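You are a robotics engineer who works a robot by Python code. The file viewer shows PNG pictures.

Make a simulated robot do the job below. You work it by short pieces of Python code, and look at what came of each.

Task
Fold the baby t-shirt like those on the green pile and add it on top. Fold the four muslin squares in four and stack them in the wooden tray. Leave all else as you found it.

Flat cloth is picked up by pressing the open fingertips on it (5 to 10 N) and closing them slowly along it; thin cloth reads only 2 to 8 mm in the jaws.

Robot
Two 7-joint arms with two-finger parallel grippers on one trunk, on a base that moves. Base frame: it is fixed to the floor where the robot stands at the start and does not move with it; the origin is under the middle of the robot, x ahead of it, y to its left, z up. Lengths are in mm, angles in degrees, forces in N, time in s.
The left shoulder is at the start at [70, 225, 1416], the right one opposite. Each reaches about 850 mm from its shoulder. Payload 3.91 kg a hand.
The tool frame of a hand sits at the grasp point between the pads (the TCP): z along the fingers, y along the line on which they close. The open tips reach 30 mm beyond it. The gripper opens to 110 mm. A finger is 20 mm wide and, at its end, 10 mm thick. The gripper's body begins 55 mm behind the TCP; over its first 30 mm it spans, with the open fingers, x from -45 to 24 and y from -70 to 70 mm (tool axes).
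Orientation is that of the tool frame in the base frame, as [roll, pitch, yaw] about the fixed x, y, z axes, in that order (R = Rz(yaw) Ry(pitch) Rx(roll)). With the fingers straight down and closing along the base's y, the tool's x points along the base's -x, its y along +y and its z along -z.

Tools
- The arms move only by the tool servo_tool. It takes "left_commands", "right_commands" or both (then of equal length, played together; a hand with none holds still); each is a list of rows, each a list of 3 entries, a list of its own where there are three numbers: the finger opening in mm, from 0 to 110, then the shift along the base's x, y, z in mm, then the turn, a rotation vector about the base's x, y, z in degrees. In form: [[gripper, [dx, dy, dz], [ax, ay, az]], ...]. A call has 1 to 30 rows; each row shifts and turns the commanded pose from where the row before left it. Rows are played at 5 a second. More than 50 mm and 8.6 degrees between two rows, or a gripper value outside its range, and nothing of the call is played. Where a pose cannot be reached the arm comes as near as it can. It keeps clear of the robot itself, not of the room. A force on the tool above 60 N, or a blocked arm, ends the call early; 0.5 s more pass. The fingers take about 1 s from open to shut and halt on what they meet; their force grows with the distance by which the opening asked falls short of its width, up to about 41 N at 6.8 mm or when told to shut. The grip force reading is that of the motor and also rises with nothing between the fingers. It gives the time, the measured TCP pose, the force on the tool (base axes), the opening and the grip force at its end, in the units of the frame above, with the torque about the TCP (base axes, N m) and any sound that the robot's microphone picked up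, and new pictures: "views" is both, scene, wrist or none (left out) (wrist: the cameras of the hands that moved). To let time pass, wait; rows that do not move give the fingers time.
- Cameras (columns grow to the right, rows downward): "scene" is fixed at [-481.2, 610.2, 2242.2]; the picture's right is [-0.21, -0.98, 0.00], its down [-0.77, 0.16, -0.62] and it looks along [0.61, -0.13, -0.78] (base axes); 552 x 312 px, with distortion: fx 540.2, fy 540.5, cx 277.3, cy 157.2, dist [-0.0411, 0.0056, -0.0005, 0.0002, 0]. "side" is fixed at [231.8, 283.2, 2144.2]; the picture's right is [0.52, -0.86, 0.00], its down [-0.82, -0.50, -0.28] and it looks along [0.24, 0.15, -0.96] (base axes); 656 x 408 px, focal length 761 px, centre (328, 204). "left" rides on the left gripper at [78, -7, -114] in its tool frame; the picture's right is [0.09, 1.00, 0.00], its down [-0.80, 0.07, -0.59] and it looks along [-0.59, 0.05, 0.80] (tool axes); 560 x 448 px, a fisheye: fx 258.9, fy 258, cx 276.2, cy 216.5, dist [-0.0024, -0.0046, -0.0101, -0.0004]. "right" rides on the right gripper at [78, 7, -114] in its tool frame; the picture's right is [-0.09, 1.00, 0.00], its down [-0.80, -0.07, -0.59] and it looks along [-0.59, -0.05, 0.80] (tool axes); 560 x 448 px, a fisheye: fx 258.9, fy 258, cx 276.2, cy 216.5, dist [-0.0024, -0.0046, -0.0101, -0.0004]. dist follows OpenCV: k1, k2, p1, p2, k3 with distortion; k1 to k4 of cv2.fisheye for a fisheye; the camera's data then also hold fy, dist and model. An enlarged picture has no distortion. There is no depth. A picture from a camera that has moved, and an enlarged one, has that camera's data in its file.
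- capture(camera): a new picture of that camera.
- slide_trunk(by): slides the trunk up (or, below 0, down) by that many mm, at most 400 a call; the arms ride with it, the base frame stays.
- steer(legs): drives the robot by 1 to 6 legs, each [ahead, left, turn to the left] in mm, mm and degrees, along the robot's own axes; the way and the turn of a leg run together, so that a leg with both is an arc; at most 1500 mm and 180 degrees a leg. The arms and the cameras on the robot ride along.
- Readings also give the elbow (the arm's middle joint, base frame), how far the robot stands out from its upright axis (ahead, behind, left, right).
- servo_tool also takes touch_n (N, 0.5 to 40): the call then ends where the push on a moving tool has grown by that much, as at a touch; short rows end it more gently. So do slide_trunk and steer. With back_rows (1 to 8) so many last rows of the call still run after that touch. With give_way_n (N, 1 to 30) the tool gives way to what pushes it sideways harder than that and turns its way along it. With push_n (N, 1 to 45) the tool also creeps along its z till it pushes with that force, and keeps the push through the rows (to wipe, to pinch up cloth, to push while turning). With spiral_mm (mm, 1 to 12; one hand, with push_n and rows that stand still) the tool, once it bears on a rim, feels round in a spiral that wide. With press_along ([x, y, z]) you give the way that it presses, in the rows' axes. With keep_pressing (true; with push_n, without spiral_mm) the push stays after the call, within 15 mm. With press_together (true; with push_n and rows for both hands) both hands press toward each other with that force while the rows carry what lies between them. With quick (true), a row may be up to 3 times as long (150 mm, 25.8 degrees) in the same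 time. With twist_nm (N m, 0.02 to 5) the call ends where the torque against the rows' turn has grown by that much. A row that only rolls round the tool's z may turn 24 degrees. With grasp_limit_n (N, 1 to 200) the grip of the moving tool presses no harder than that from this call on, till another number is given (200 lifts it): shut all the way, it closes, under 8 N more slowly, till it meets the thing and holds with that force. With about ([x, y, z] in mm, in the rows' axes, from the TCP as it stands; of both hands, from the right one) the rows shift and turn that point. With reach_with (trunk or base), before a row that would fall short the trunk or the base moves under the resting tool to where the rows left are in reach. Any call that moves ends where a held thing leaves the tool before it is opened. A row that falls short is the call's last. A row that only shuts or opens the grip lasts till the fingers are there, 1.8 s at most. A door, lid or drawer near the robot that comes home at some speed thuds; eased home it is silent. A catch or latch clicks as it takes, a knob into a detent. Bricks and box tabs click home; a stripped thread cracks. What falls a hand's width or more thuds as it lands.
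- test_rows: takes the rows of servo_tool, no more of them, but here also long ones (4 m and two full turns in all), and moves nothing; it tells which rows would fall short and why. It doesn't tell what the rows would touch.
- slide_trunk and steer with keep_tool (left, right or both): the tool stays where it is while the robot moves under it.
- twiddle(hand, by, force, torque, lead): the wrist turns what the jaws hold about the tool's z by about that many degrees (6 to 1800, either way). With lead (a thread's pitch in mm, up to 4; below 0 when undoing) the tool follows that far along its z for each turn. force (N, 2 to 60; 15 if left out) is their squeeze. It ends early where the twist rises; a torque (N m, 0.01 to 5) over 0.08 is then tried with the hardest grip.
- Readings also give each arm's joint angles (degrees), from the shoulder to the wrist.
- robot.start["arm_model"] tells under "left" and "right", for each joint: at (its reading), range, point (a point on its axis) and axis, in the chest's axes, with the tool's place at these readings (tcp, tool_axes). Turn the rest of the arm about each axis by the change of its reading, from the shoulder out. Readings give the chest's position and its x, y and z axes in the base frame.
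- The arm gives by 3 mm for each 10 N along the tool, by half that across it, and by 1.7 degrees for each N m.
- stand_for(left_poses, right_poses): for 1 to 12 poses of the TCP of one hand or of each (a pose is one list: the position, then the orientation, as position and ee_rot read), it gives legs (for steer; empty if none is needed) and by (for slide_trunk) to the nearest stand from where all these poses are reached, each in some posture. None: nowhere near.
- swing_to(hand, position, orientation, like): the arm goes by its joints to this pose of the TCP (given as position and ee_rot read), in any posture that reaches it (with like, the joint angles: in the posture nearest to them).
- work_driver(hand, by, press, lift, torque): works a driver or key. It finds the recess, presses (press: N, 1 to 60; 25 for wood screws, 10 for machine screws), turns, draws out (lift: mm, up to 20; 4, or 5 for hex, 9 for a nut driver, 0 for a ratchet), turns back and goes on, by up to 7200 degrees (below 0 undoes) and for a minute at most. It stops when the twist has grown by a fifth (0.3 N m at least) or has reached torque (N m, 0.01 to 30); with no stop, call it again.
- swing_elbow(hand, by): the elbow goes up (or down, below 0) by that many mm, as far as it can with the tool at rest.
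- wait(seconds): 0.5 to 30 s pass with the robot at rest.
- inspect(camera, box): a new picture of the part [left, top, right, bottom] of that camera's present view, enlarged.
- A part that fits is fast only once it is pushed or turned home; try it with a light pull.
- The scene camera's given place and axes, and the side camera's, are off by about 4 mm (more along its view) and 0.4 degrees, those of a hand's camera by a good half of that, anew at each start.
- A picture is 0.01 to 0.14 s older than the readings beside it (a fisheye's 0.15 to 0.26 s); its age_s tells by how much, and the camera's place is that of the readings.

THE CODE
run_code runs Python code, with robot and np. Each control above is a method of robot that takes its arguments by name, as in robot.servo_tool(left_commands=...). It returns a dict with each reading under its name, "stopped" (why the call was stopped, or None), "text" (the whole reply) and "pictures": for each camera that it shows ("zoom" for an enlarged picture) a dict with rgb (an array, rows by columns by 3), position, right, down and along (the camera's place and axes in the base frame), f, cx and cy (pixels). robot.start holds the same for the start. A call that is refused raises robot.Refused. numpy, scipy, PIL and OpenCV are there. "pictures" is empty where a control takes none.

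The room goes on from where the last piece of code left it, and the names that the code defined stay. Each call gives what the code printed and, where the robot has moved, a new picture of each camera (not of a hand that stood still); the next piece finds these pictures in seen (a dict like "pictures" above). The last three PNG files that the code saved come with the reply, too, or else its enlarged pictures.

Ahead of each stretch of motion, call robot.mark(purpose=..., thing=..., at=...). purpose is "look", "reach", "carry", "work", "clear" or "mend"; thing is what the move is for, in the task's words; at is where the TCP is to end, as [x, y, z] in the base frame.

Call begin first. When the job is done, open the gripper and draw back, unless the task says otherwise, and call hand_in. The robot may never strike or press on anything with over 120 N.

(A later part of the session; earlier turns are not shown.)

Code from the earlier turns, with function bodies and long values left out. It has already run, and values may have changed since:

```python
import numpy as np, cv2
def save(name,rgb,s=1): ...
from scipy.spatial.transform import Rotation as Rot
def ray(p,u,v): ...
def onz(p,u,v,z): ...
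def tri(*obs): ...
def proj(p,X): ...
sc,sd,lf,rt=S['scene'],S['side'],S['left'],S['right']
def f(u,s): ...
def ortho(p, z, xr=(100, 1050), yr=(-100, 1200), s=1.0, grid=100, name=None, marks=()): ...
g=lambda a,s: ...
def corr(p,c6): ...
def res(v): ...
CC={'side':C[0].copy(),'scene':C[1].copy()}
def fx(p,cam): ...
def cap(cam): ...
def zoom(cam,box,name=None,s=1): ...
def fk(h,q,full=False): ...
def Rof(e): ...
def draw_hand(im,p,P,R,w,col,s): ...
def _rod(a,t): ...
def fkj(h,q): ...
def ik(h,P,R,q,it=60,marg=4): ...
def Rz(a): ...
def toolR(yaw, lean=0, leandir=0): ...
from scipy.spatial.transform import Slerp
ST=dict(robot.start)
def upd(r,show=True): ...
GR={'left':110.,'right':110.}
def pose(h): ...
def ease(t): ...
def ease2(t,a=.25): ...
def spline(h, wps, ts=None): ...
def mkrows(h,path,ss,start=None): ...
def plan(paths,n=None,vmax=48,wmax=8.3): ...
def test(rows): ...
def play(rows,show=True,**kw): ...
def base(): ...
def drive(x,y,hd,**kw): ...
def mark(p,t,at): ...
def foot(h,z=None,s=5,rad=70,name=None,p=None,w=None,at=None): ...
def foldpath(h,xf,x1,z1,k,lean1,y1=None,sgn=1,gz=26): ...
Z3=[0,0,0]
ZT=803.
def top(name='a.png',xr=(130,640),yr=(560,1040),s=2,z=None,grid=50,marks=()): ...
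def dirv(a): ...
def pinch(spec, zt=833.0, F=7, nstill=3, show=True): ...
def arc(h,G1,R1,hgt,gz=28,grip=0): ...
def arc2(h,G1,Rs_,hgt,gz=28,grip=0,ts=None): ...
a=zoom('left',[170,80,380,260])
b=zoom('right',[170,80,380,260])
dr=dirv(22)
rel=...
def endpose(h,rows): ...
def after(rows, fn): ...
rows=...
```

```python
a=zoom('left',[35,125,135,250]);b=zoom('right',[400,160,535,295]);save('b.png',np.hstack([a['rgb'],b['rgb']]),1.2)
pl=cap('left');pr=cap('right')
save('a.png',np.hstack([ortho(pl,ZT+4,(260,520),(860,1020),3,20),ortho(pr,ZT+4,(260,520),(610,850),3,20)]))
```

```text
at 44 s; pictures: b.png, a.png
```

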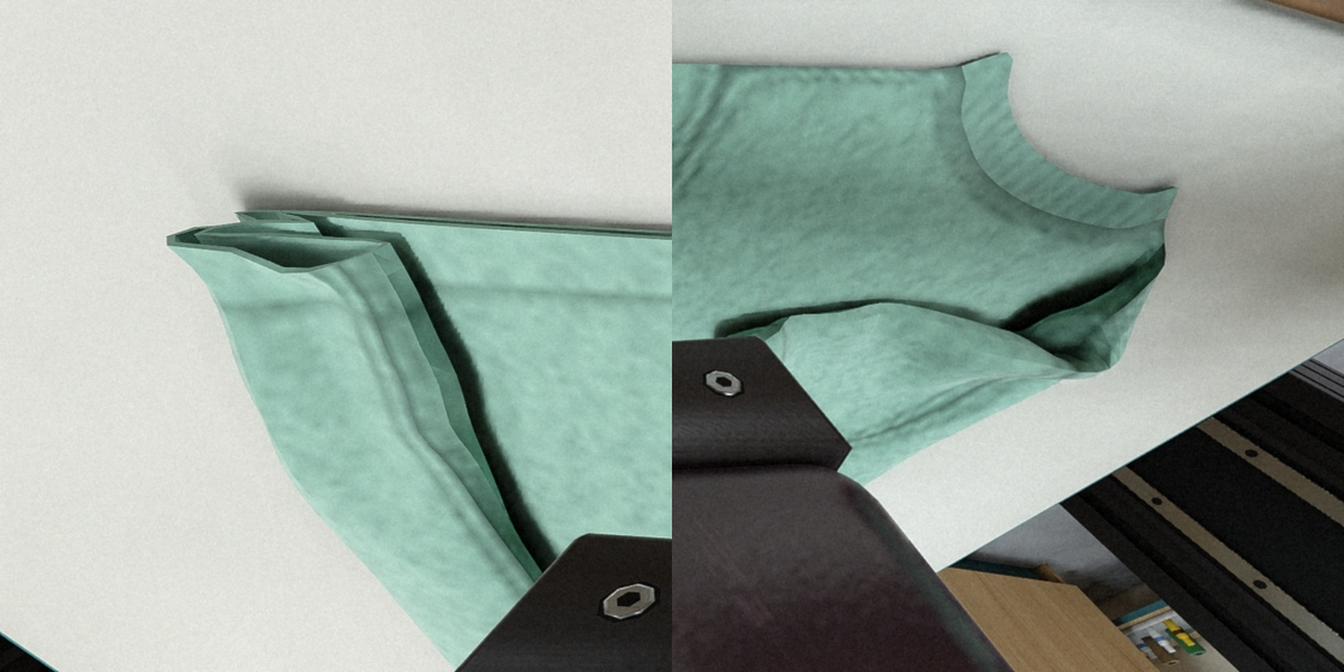

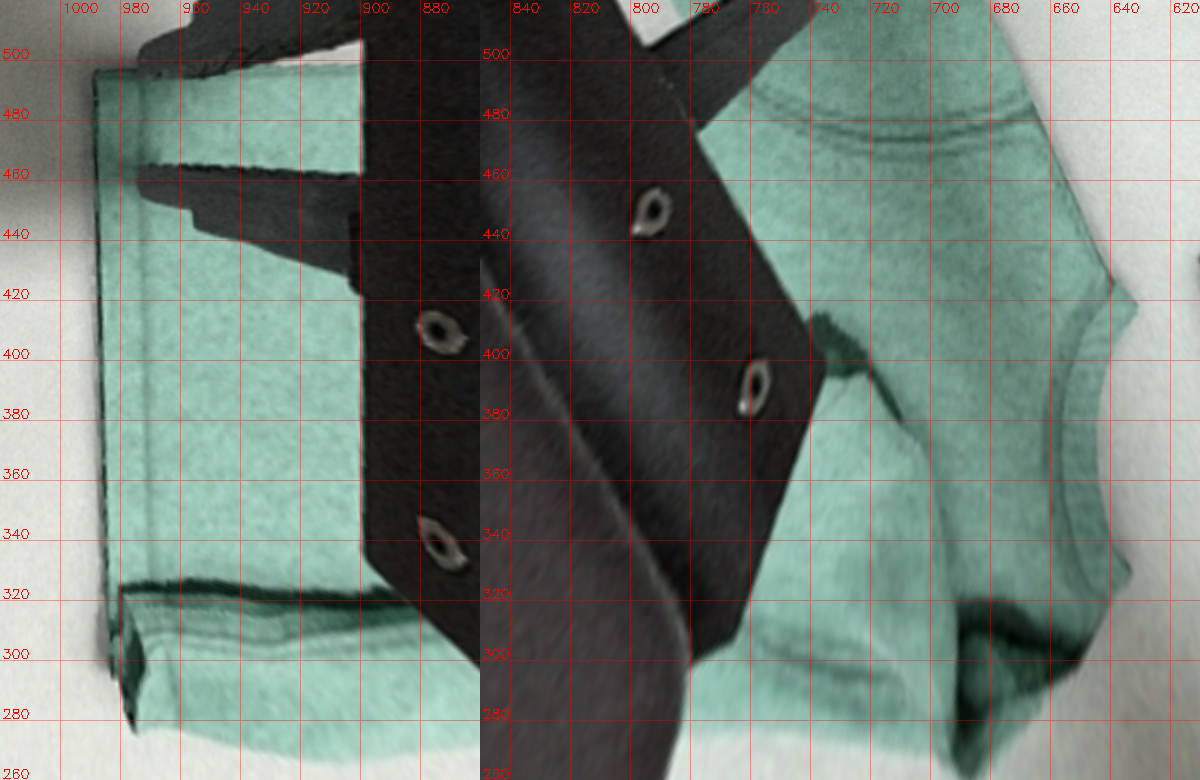

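```python
mark('reach','baby t-shirt',[476,971,833])
GR['left']=GR['right']=21.
r=pinch({'left':((485.5,971),(-8.5,0)),'right':((558.5,744.5),8.5*dirv(210))},nstill=2)
a=zoom('left',[200,110,350,260]);b=zoom('right',[200,110,350,260])
def tips(h,p):
    im=p['rgb'].astype(np.uint8).copy();draw_hand(im,p,*pose(h),ST[h+'_grip_width'],(255,255,0),1);return im
save('b.png',np.hstack([tips('left',a),tips('right',b)]),1.2)
top();
```

```text
t=47.7 stop=None
 l p=[478.5, 970.1, 832.3] rot=[179.7, 0.1, 90.0] F=[3.1, -1.2, 6.2] w=4.2 gf=15.4 q=[82.0, 18.0, -121.0, 65.8, -55.8, 5.6, 42.0] el=[267.0, 1095.0, 1255.0]
 r p=[553.4, 740.9, 832.7] rot=[-179.9, 0.0, -59.9] F=[1.8, 1.0, 6.7] w=2.2 gf=22.4 q=[28.4, -5.5, -10.9, 59.9, -16.5, -88.4, -81.7] el=[226.0, 587.0, 1053.0]
 | left joints allow a turn about the tool's z of: [230.0, -150.0] / right joints allow a turn about the tool's z of: [110.0, -220.0]
at 48 s; pictures: scene, right, left, side, b.png, a.png
```

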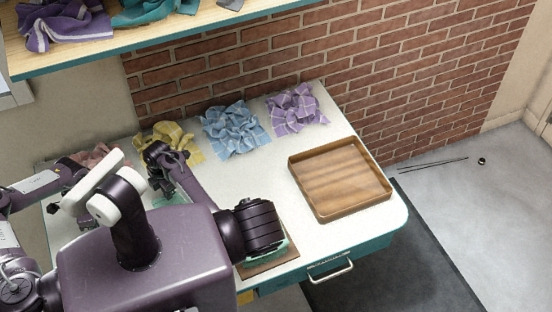

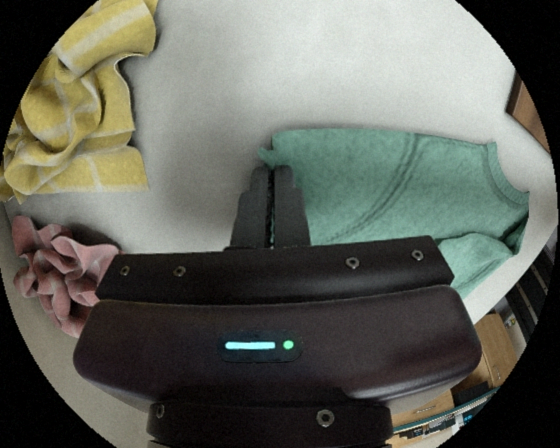

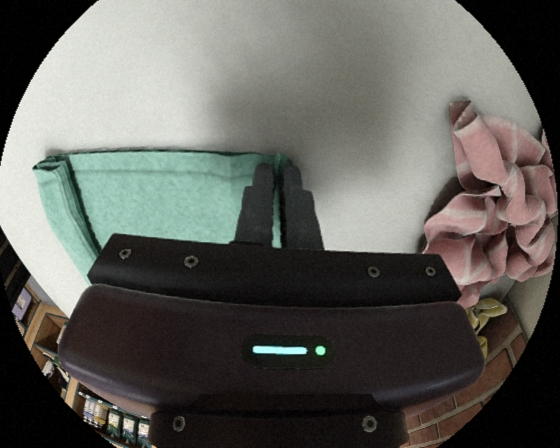

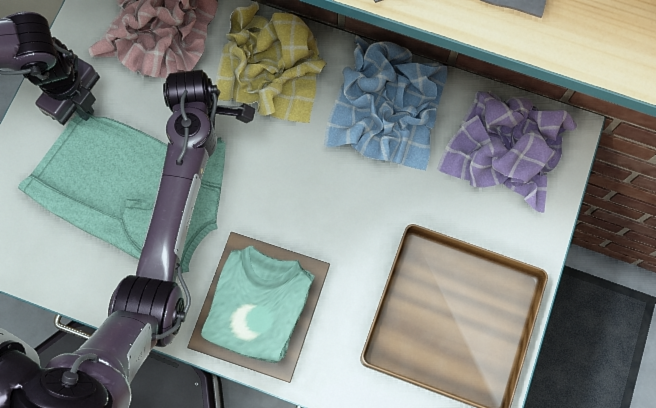

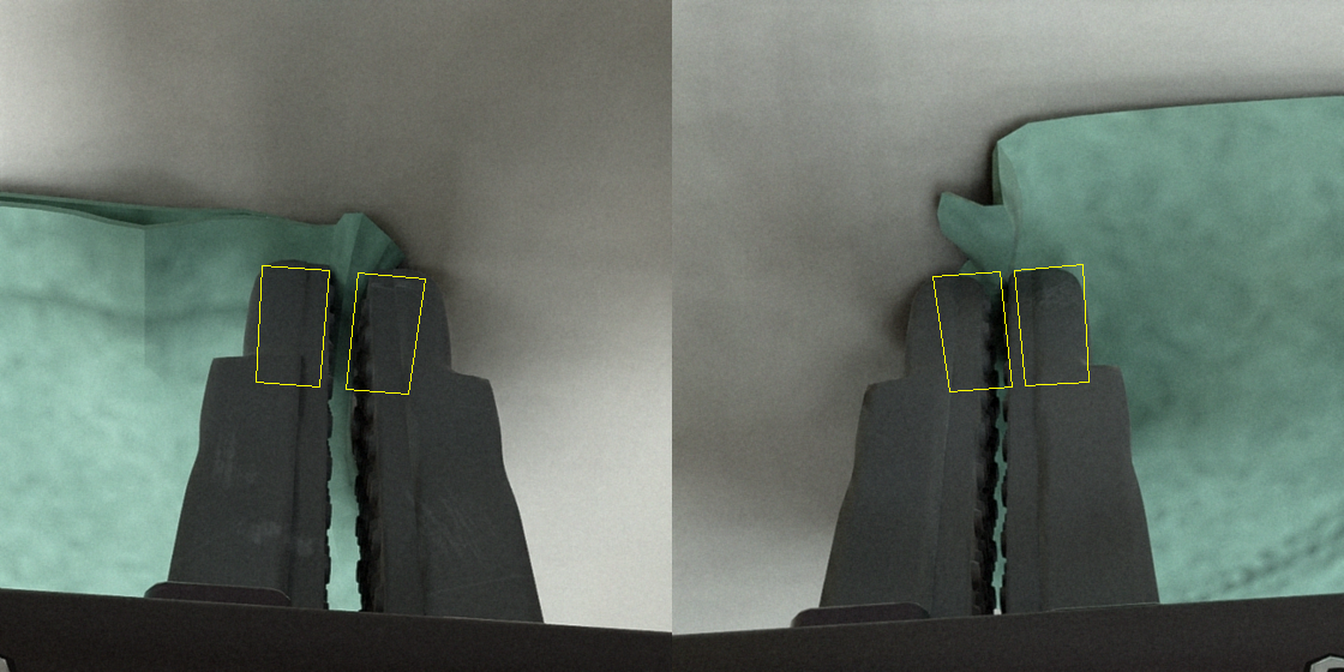

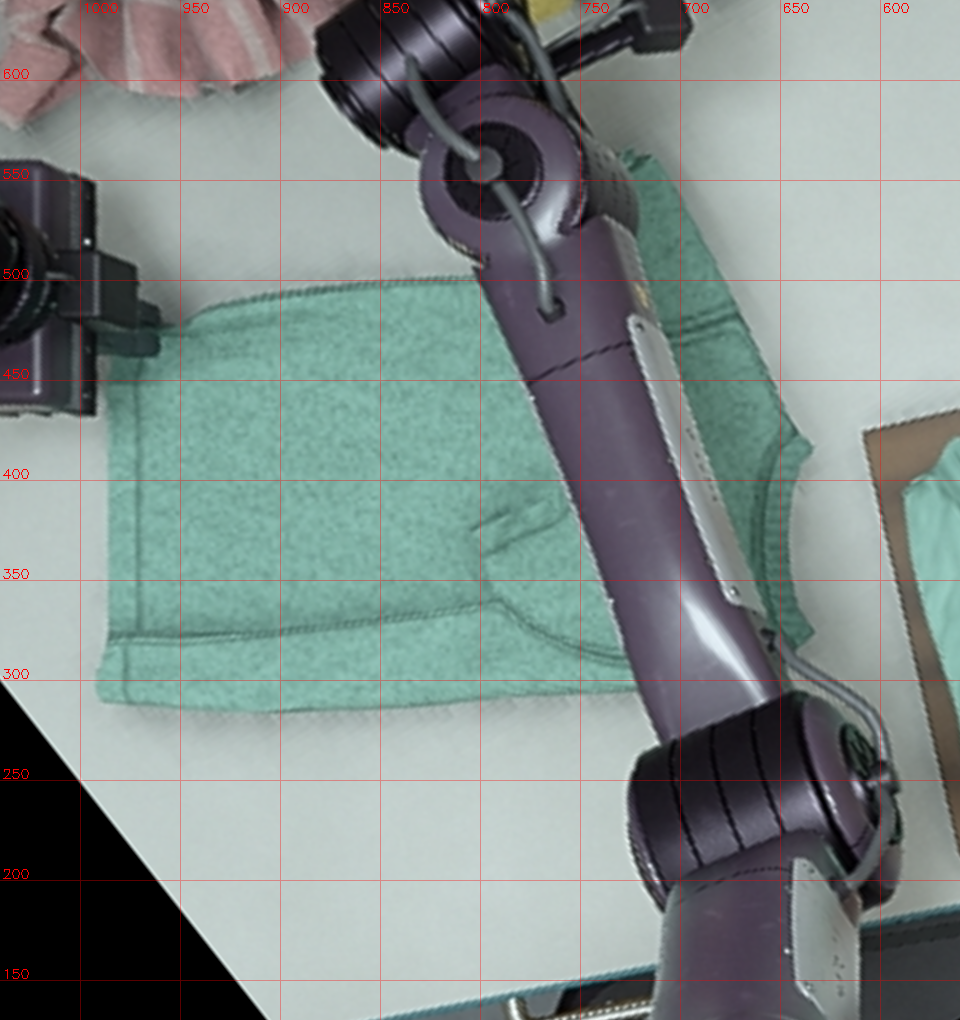

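```python
CC['side'][0]+=5;sdc=fx(sd,'side')
mark('work','baby t-shirt',[405,970,840])
rows=plan({'left':arc('left',[419,969,816],toolR(-90,30,0),28),'right':arc('right',[358,743,823],toolR(64,22,-26),74)},n=15)
if test(rows): play(rows)
top();
a=zoom('left',[150,60,400,260]);b=zoom('right',[130,40,420,260]);save('b.png',np.hstack([a['rgb'],b['rgb']]),1.2)
```

```text
15 rows: every row is in reach
t=53.7 stop=None
 l p=[403.4, 970.4, 838.5] rot=[150.4, -0.1, 90.2] F=[0.7, 1.4, 3.7] w=3.8 gf=14.2 q=[79.3, 42.1, -125.7, 105.5, -25.4, -39.3, 37.6] el=[190.0, 1196.0, 1252.0]
 r p=[346.5, 747.3, 845.3] rot=[-158.3, -0.1, -115.7] F=[-0.5, 0.6, 2.2] w=1.9 gf=21.4 q=[74.8, 8.4, -116.6, 98.4, -78.5, -36.3, 131.7] el=[362.0, 551.0, 1219.0]
 | left joints allow a turn about the tool's z of: [220.0, -280.0] / right joints allow a turn about the tool's z of: [40.0, -320.0]
at 54 s; pictures: scene, right, left, side, a.png, b.png
```

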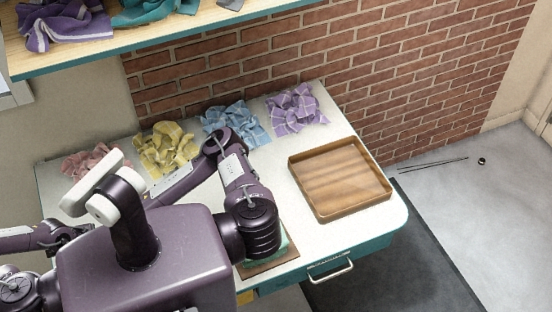

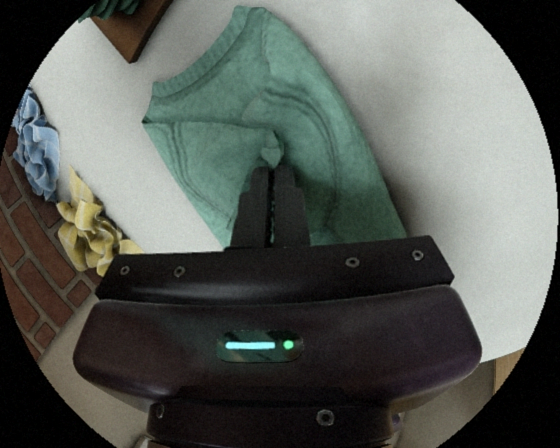

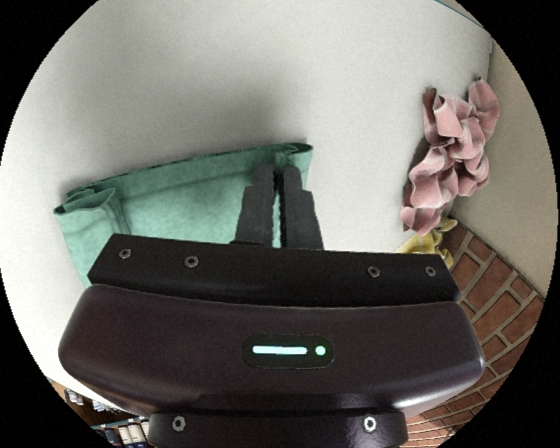

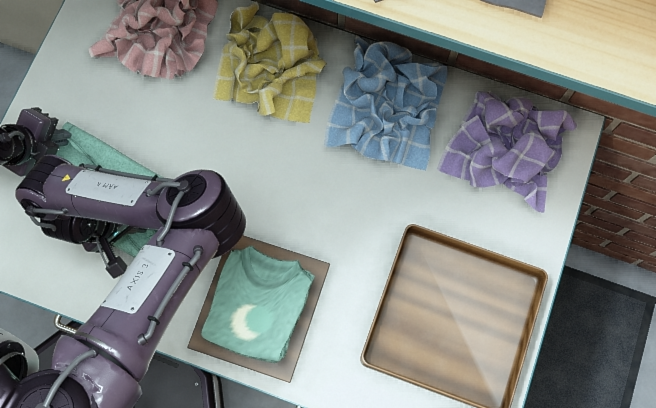

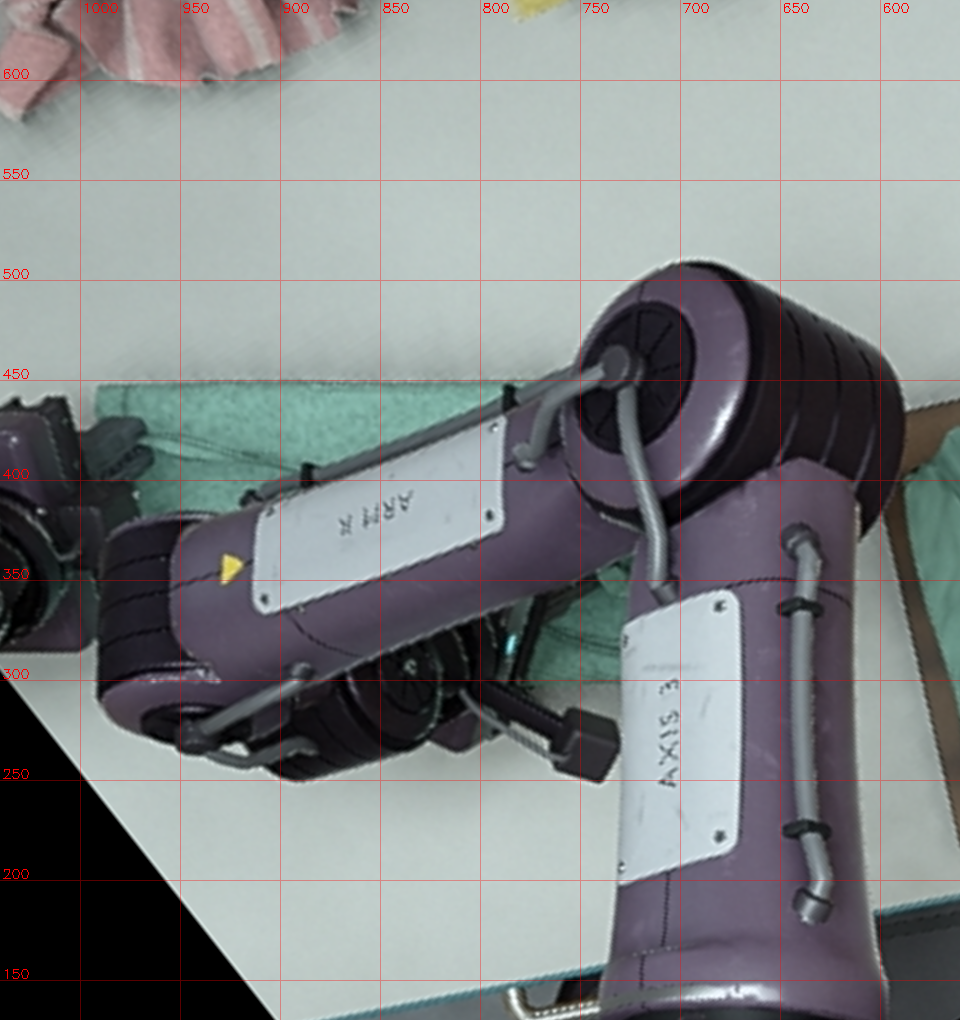

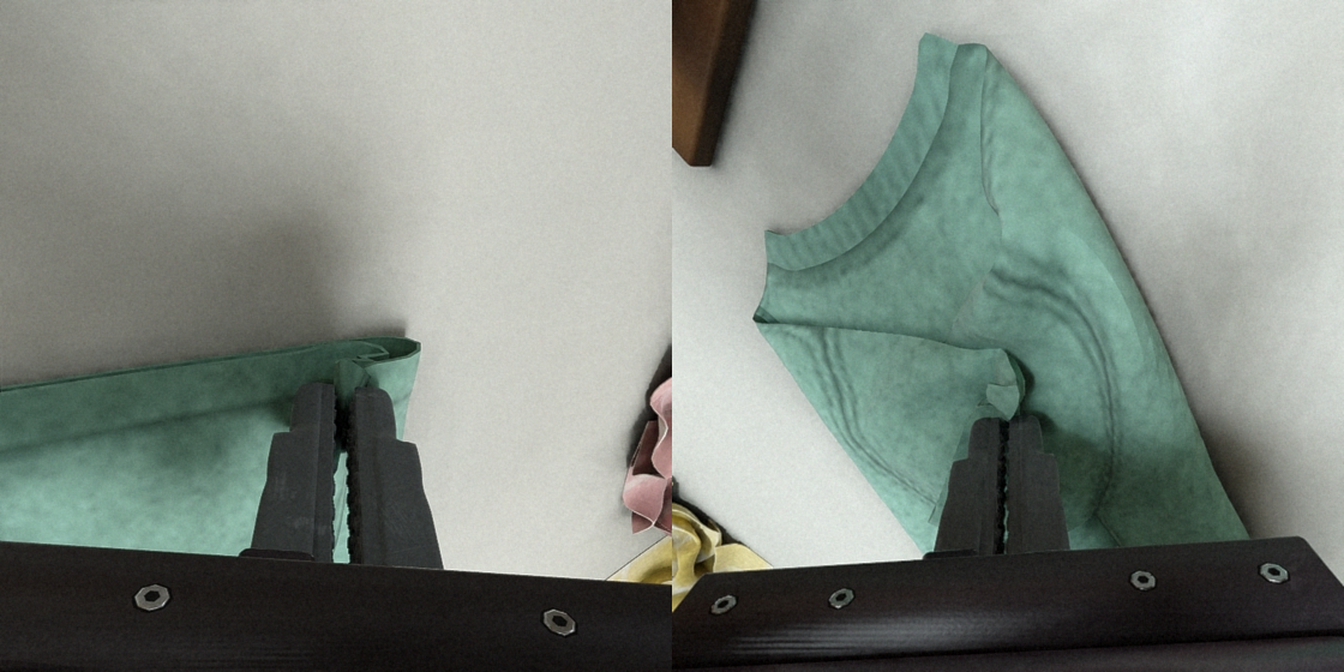

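```python
def p6(P,R): return [float(a) for a in P]+[float(a) for a in Rot.from_matrix(R).as_euler('xyz',degrees=True)]
def tcp(G,R,gz=30): return np.array(G,float)-R[:,2]*gz
RLn=toolR(0,11,0);RRf=toolR(180,11,180)
Lp=[p6(tcp(G,RLn),RLn) for G in[(318,978,803),(318,820,930),(318,665,815)]]
Rp=[p6(tcp(G,RRf),RRf) for G in[(425,978,803),(425,820,930),(425,665,815)]]
print(robot.stand_for(left_poses=Lp,right_poses=Rp)['text'])
def virt(stand,dz=0):
    b=base();Rr=Rz(b[2]-stand[2])
    return lambda P,R:(Rr@(np.array(P,float)-[stand[0],stand[1],0])+[b[0],b[1],-dz],Rr@R)
def tseq(seq,stand=None,dz=0,sub=2):
    T=virt(stand if stand is not None else base(),dz);rows={}
    for h,ps in seq.items():
        ps=[T(*p) for p in ps];P,R=pose(h);rr=[]
        for p,r in ps:
            rv=Rot.from_matrix(r@R.T).as_rotvec()
            for k in range(sub): rr.append([GR[h],[float(a) for a in (p-P)/sub],[float(a) for a in np.degrees(rv)/sub]])
            P,R=p,r
        rows[h]=rr
    return robot.test_rows(**{h+'_commands':r for h,r in rows.items()})['text']
seq={'left':[(tcp(G,RLn),RLn) for G in[(318,978,840),(318,978,803),(318,900,900),(318,820,930),(318,740,900),(318,665,815)]],
     'right':[(tcp(G,RRf),RRf) for G in[(425,860,860),(425,978,803),(425,900,900),(425,820,930),(425,740,900),(425,665,815)]]}
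for stand,dz in[(None,0),(None,-80),((0,720,20),0),((10,700,25),-50),((20,740,11),0)]:
    print(stand,dz,tseq(seq,stand,dz))
```

```text
legs: None
by: None
None 0 right hand would fall short: row 3, 4, 5 (row 3: the arm would meet the robot's body; short by 8.0 mm and 0.0 degrees; another posture of the arm reaches the last pose; with reach_with the robot looks for a place from which the rows are in reach)
None -80 left hand would fall short: row 7, 8, 9, 10, 11, 12 (row 7: joint 5, 7 at its end (1 is at the shoulder); short by 26.0 mm and 0.0 degrees; the last pose is in reach with the trunk moved by 50.0 mm; with reach_with the robot looks for a place from which the rows are in reach)
right hand would fall short: row 4, 5 (row 4: the arm would meet the robot's body; short by 52.0 mm and 0.0 degrees; another posture of the arm reaches the last pose; with reach_with the robot looks for a place from which the rows are in reach)
(0, 720, 20) 0 right hand would fall short: row 4 (row 4: the arm would meet the robot's body; short by 11.0 mm and 0.0 degrees; another posture of the arm reaches the last pose; with reach_with the robot looks for a place from which the rows are in reach)
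(10, 700, 25) -50 left hand would fall short: row 9, 10, 11 (row 9: joint 5, 7 at its end (1 is at the shoulder); short by 33.0 mm and 0.0 degrees; another posture of the arm reaches the last pose; with reach_with the robot looks for a place from which the rows are in reach)
(20, 740, 11) 0 right hand would fall short: row 4, 5 (row 4: the arm would meet the robot's body; short by 41.0 mm and 0.0 degrees; another posture of the arm reaches the last pose; with reach_with the robot looks for a place from which the rows are in reach)
at 54 s; pictures: scene, side
```

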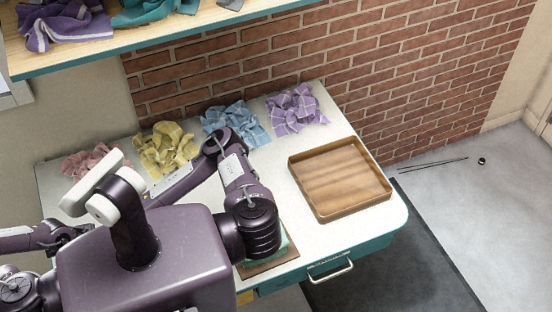

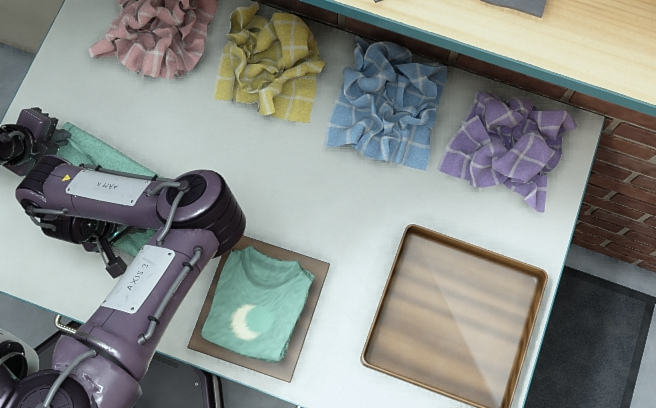

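```python
import re
def short(t): return ' || '.join(re.sub(r'; (another|the last|with reach).*','',l).replace(' would fall short','').replace(' (1 is at the shoulder)','') for l in t.split('\n'))
def hf(ll,lr,xl=318,xr=425,ldr=180,ldl=0):
    RLn=toolR(0,ll,ldl);RRf=toolR(180,lr,ldr)
    return {'left':[(tcp((xl,y,z),RLn),RLn) for y,z in[(978,840),(978,803),(900,900),(820,930),(740,900),(665,815)]],
     'right':[(tcp((xr,y,z),RRf),RRf) for y,z in[(860,860),(978,803),(900,900),(820,930),(740,900),(665,815)]]}
print('right only',short(tseq({'right':hf(11,11)['right']})))
for ll,lr,ldr in[(15,15,180),(18,11,180),(11,18,180),(15,18,150),(20,20,160)]:
    print(ll,lr,ldr,short(tseq(hf(ll,lr,ldr=ldr))))
for stand,dz in[(None,40),((-30,700,22),0),((-30,660,30),0),((0,620,38),0),((-30,737,20),0),((-10,580,42),0)]:
    print(stand,dz,short(tseq(hf(12,12),stand,dz)))
```

```text
right only right hand: row 3, 4, 5 (row 3: the arm would meet the robot's body; short by 8.0 mm and 0.0 degrees
15 15 180 right hand: row 3, 4, 5, 6 (row 3: the arm would meet the robot's body; short by 19.0 mm and 0.0 degrees
18 11 180 right hand: row 3, 4, 5 (row 3: the arm would meet the robot's body; short by 8.0 mm and 0.0 degrees
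11 18 180 right hand: row 3, 4, 5, 6 (row 3: the arm would meet the robot's body; short by 27.0 mm and 0.0 degrees
15 18 150 right hand: row 4, 5 (row 4: the arm would meet the robot's body; short by 40.0 mm and 0.0 degrees
20 20 160 right hand: row 4, 5 (row 4: the arm would meet the robot's body; short by 60.0 mm and 0.0 degrees
None 40 right hand: row 3, 4, 5, 6 (row 3: the arm would meet the robot's body; short by 26.0 mm and 0.0 degrees
(-30, 700, 22) 0 right hand: row 4 (row 4: the arm would meet the robot's body; short by 31.0 mm and 0.0 degrees
(-30, 660, 30) 0 right hand: row 4 (row 4: joint 3 at its end; short by 18.0 mm and 0.0 degrees
(0, 620, 38) 0 every row is in reach
(-30, 737, 20) 0 left hand: row 12 (row 12: the arm would meet the robot's body; short by 13.0 mm and 0.0 degrees || right hand: row 4 (row 4: the arm would meet the robot's body; short by 11.0 mm and 0.0 degrees
(-10, 580, 42) 0 right hand: row 4 (row 4: joint 3 at its end; short by 21.0 mm and 0.0 degrees
at 54 s; pictures: scene, side
```

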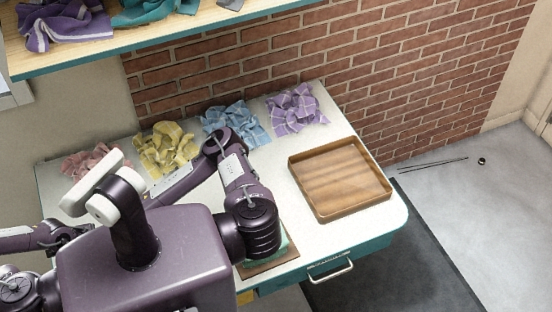

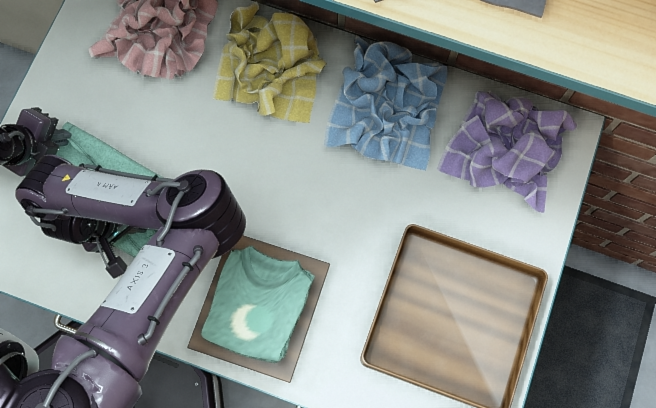

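```python
def RR2(yaw,lx,ly):
    # tips swung by lx toward +x and by ly toward +y
    return Rot.from_rotvec(np.radians([ly,-lx,0])).as_matrix()@toolR(yaw)
def hf2(ll,lr,t0,t1,xl=312,xr=429):
    ys=[(978,840,t0),(978,803,t0),(900,900,t0*.5),(820,930,0),(740,900,t1*.5),(665,815,t1)]
    L=[(tcp((xl,y,z),RR2(0,ll,t)),RR2(0,ll,t)) for y,z,t in ys]
    ys[0]=(860,860,0)
    return {'left':L,'right':[(tcp((xr,y,z),RR2(180,-lr,t)),RR2(180,-lr,t)) for y,z,t in ys]}
for stand,dz in[(None,0),((-30,775,10),0),((-20,750,18),0),((0,700,28),0),((20,650,36),0),((30,620,42),0),((40,640,42),0)]:
    for ll,lr,t0 in[(12,6,0),(12,6,-6)]:
        print(stand,ll,lr,t0,short(tseq(hf2(ll,lr,t0,0),stand,dz)))
```

```text
None 12 6 0 right hand: row 4, 5 (row 4: the arm would meet the robot's body; short by 63.0 mm and 0.0 degrees
None 12 6 -6 left hand: row 8, 9, 10, 11 (row 8: joint 5, 7 at its end; short by 23.0 mm and 1.0 degrees || right hand: row 3, 4, 5, 6 (row 3: the arm can't take that pose from this posture; short by 11.0 mm and 1.0 degrees
(-30, 775, 10) 12 6 0 right hand: row 4 (row 4: the arm would meet the robot's body; short by 27.0 mm and 0.0 degrees
(-30, 775, 10) 12 6 -6 right hand: row 4, 5 (row 4: the arm would meet the robot's body; short by 49.0 mm and 2.0 degrees
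(-20, 750, 18) 12 6 0 every row is in reach
(-20, 750, 18) 12 6 -6 right hand: row 4 (row 4: the arm can't take that pose from this posture; short by 22.0 mm and 1.0 degrees
(0, 700, 28) 12 6 0 left hand: row 12 (row 12: the arm would meet the robot's body; short by 8.0 mm and 0.0 degrees
(0, 700, 28) 12 6 -6 left hand: row 12 (row 12: the arm would meet the robot's body; short by 7.0 mm and 0.0 degrees || right hand: row 4 (row 4: the arm would meet the robot's body; short by 6.0 mm and 0.0 degrees
(20, 650, 36) 12 6 0 every row is in reach
(20, 650, 36) 12 6 -6 every row is in reach
(30, 620, 42) 12 6 0 every row is in reach
(30, 620, 42) 12 6 -6 every row is in reach
(40, 640, 42) 12 6 0 every row is in reach
(40, 640, 42) 12 6 -6 every row is in reach
at 54 s; pictures: scene, side
```

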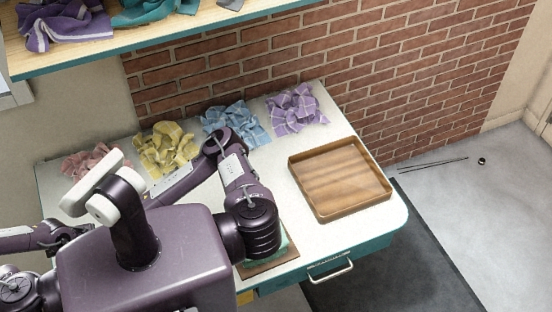

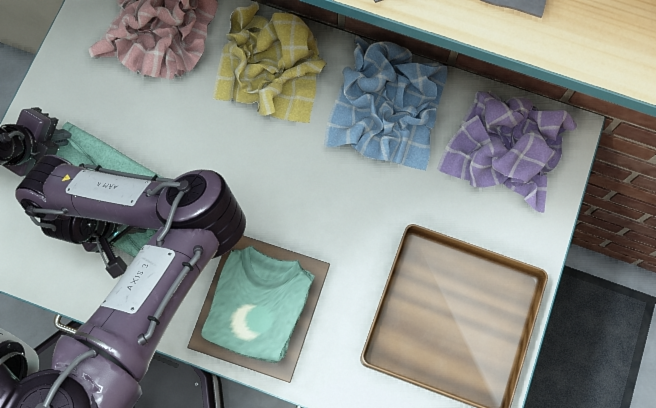

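```python
mark('clear','baby t-shirt',[370,970,925])
dr=dirv(156)
rel={'left':[[7,[-2,0,0],Z3],[11,[-3,0,0],Z3],[12,[-7,0,0],Z3],[12,[-10,0,0],Z3],[14,[-12,0,4],Z3]],
     'right':[[7,list(1*dr),Z3],[12,list(2*dr),Z3],[14,list(7*dr+[0,0,-1]),Z3],[14,list(10*dr),Z3],[16,list(12*dr+[0,0,4]),Z3]]}
S2=(32,630,41)
T=virt(S2)
pL,rL=T((305,985,925),RR2(0,12,-5));pR,rR=T((435,935,935),RR2(165,-8,0))
print(pL,pR)
rows=after(rel,lambda:plan({'left':spline('left',[([375,955,885],toolR(-72,20,0),20),(pL,rL,28)],ts=[.35,1]),'right':spline('right',[([330,765,890],toolR(84,14,-26),20),(pR,rR,28)],ts=[.35,1])}))
# clearance between the arms by a rough capsule model
def chest(): return np.array(ST['chest position']),np.array(ST['chest axes']).T
def caps(h,q):
    p,r,J,Ps=fkj(h,q);pc,Rc=chest();W=lambda x:Rc@x+pc;T_=lambda *a:W(p+r@np.array(a,float))
    a6=Rc@J[3:,5];a5=Rc@J[3:,4]
    return [('up',W(Ps[1]),W(Ps[3]),58),('fore',W(Ps[3]),W(Ps[4]),48),('j5',W(Ps[4])-a5*18,W(Ps[4])+a5*18,50),('j6',W(Ps[5])-a6*18,W(Ps[5])+a6*18,48),('j7',W(Ps[5]),T_(0,0,-125),42),
     ('body',T_(-10,-55,-85),T_(-10,55,-85),38),('cam',T_(40,0,-135),T_(90,0,-125),22),('fing',T_(0,0,-50),T_(0,0,20),14)]
def segd(a,b,c,d):
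    t=np.linspace(0,1,12)[:,None];A=a+(b-a)*t;B=c+(d-c)*t
    return np.linalg.norm(A[:,None]-B[None],axis=-1).min()
def clear(rows,step=1):
    pc,Rc=chest();q={h:np.array(ST[h+'_joint angles']) for h in('left','right')};cur={h:pose(h) for h in q};best=(1e9,);n=len(next(iter(rows.values())));err=0
    for i in range(n):
        for h in rows:
            P,R=cur[h];r=rows[h][i];cur[h]=(P+np.array(r[1]),Rot.from_rotvec(np.radians(r[2])).as_matrix()@R)
            q[h],e,_=ik(h,Rc.T@(cur[h][0]-pc),Rc.T@cur[h][1],q[h],marg=0);err=max(err,e)
        for a in caps('left',q['left']):
            for b in caps('right',q['right']):
                d=segd(a[1],a[2],b[1],b[2])-a[3]-b[3]
                if d<best[0]:best=(round(d),i+1,a[0],b[0])
    print('least clearance',best,'ik err',round(err,3));return best[0]
for h in('left','right'):
    pc,Rc=chest();print(h,(Rc@fkj(h,ST[h+'_joint angles'])[0]+pc-pose(h)[0]).round(1))
clear(rows);test(rows)
```

```text
[386.45886374 901.41627972 925.        ] [472.33023888 791.75267167 935.        ]
left [ 18.8   1.4 -12.1]
right [ 19.4   1.2 -10.4]
least clearance (44, 15, 'body', 'body') ik err 0.001
19 rows: every row is in reach
at 54 s; pictures: scene, side
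```

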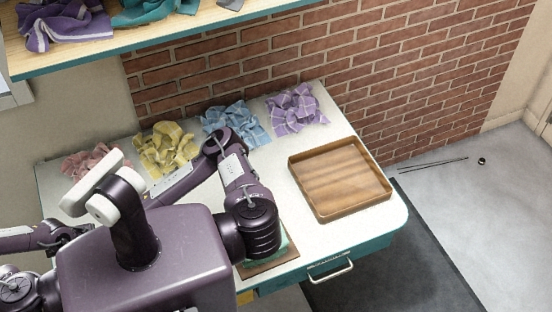

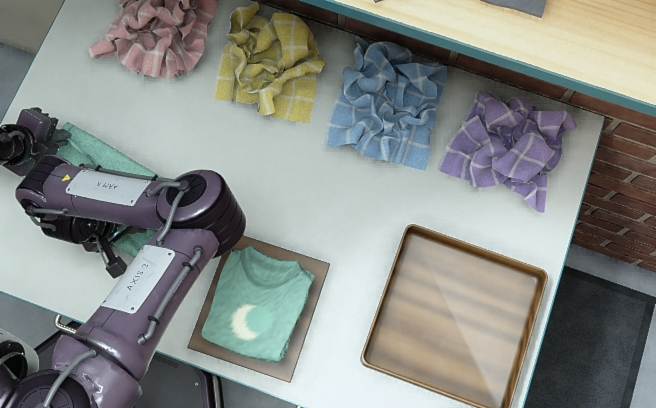

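```python
def chest():
    pc,Rc=np.array(ST['chest position']),np.array(ST['chest axes']).T
    return pc+Rc@[-28,0,0],Rc@Rot.from_rotvec([0,-.0198,0]).as_matrix()
play(rows)
mark('reach','baby t-shirt',[305,985,925])
drive(*S2)
for h in('left','right'):
    pc,Rc=chest();print(h,(Rc@fkj(h,ST[h+'_joint angles'])[0]+pc-pose(h)[0]).round(1))
top();
```

```text
t=58.0 stop=None
 l p=[387.4, 900.5, 925.1] rot=[-175.3, 12.0, 149.6] F=[0.2, 0.1, 0.9] w=26.9 gf=0.0 q=[73.9, 39.8, -93.6, 106.0, -66.4, -16.2, 110.7] el=[198.0, 1185.0, 1236.0]
 r p=[473.1, 791.7, 935.3] rot=[177.7, 8.0, -46.1] F=[-2.3, -0.4, -0.3] w=27.2 gf=0.0 q=[98.3, 9.5, -124.8, 77.9, -55.5, 22.2, 36.8] el=[373.0, 546.0, 1337.0]
 | left joints allow a turn about the tool's z of: [300.0, -70.0] / right joints allow a turn about the tool's z of: [150.0, -220.0]
t=60.2 stop=None
 l p=[298.8, 994.2, 924.9] rot=[-175.3, 12.0, -178.4] F=[0.3, 1.4, 1.7] w=26.9 gf=0.1 q=[73.9, 39.9, -93.6, 106.0, -66.4, -16.2, 110.6] el=[-13.0, 1135.0, 1236.0]
 r p=[429.1, 947.5, 935.4] rot=[177.8, 7.9, -14.2] F=[0.1, -1.1, -0.6] w=27.2 gf=0.0 q=[98.3, 9.5, -124.7, 78.0, -55.5, 22.1, 36.9] el=[475.0, 686.0, 1337.0]
[ 30.2 632.   41.7]
left [ 0.9 -1.8 -2.7]
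right [ 1.4 -1.8 -2.6]
at 60 s; pictures: scene, right, left, side, a.png
```

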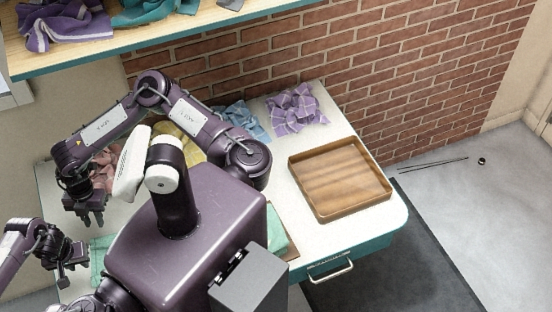

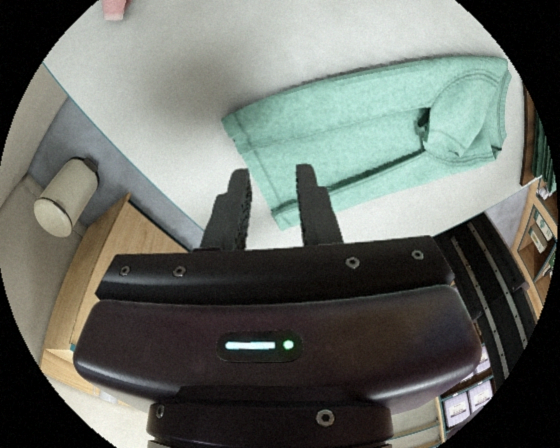

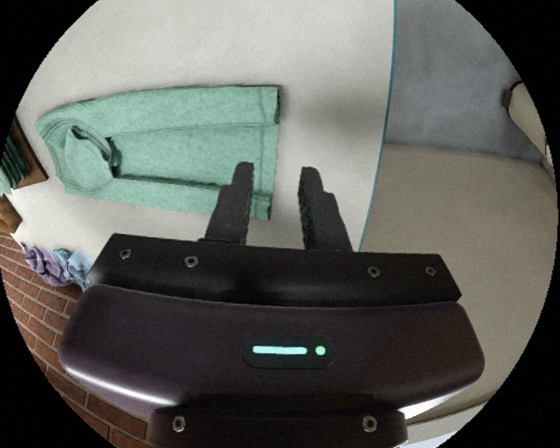

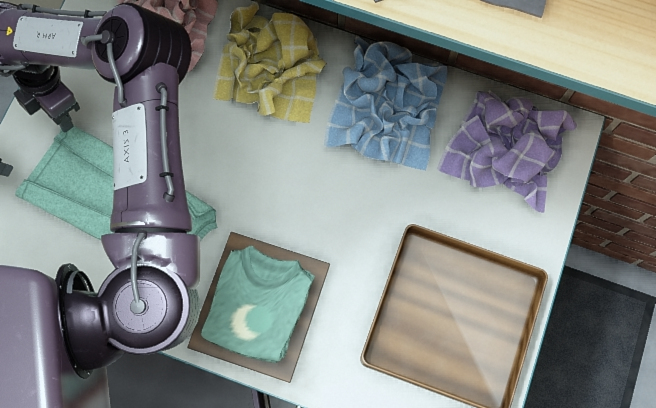

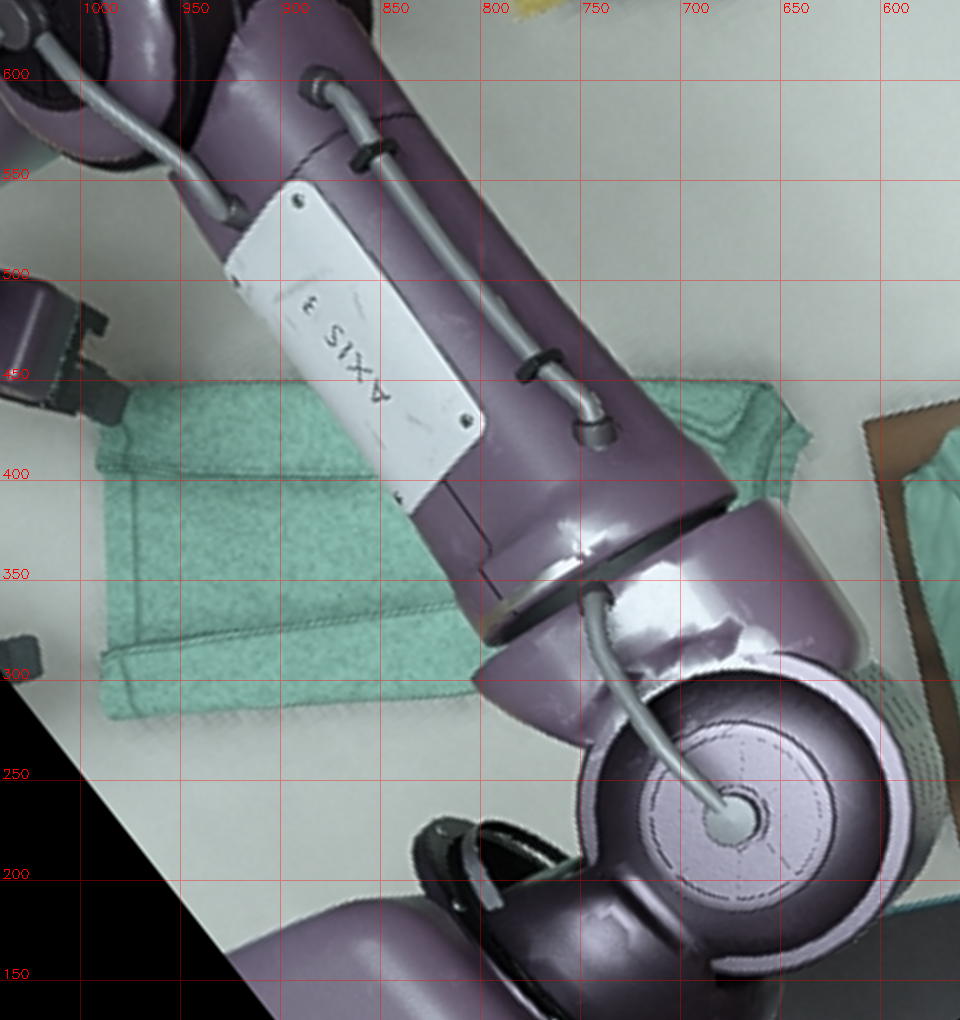

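```python
pl=zoom('left',[30,60,300,240]);pr=zoom('right',[215,45,520,240]);save('b.png',np.hstack([pl['rgb'],pr['rgb']]),1.25)
save('a.png',np.vstack([ortho(pl,ZT+6,(260,480),(600,1030),2.6,20),ortho(pr,ZT+6,(260,480),(600,1030),2.6,20)]))
a=zoom('left',[35,90,135,200]);b=zoom('right',[400,50,515,175]);save('c.png',np.hstack([a['rgb'],b['rgb']]),1.25)
```

```text
at 60 s; pictures: b.png, a.png, c.png
```

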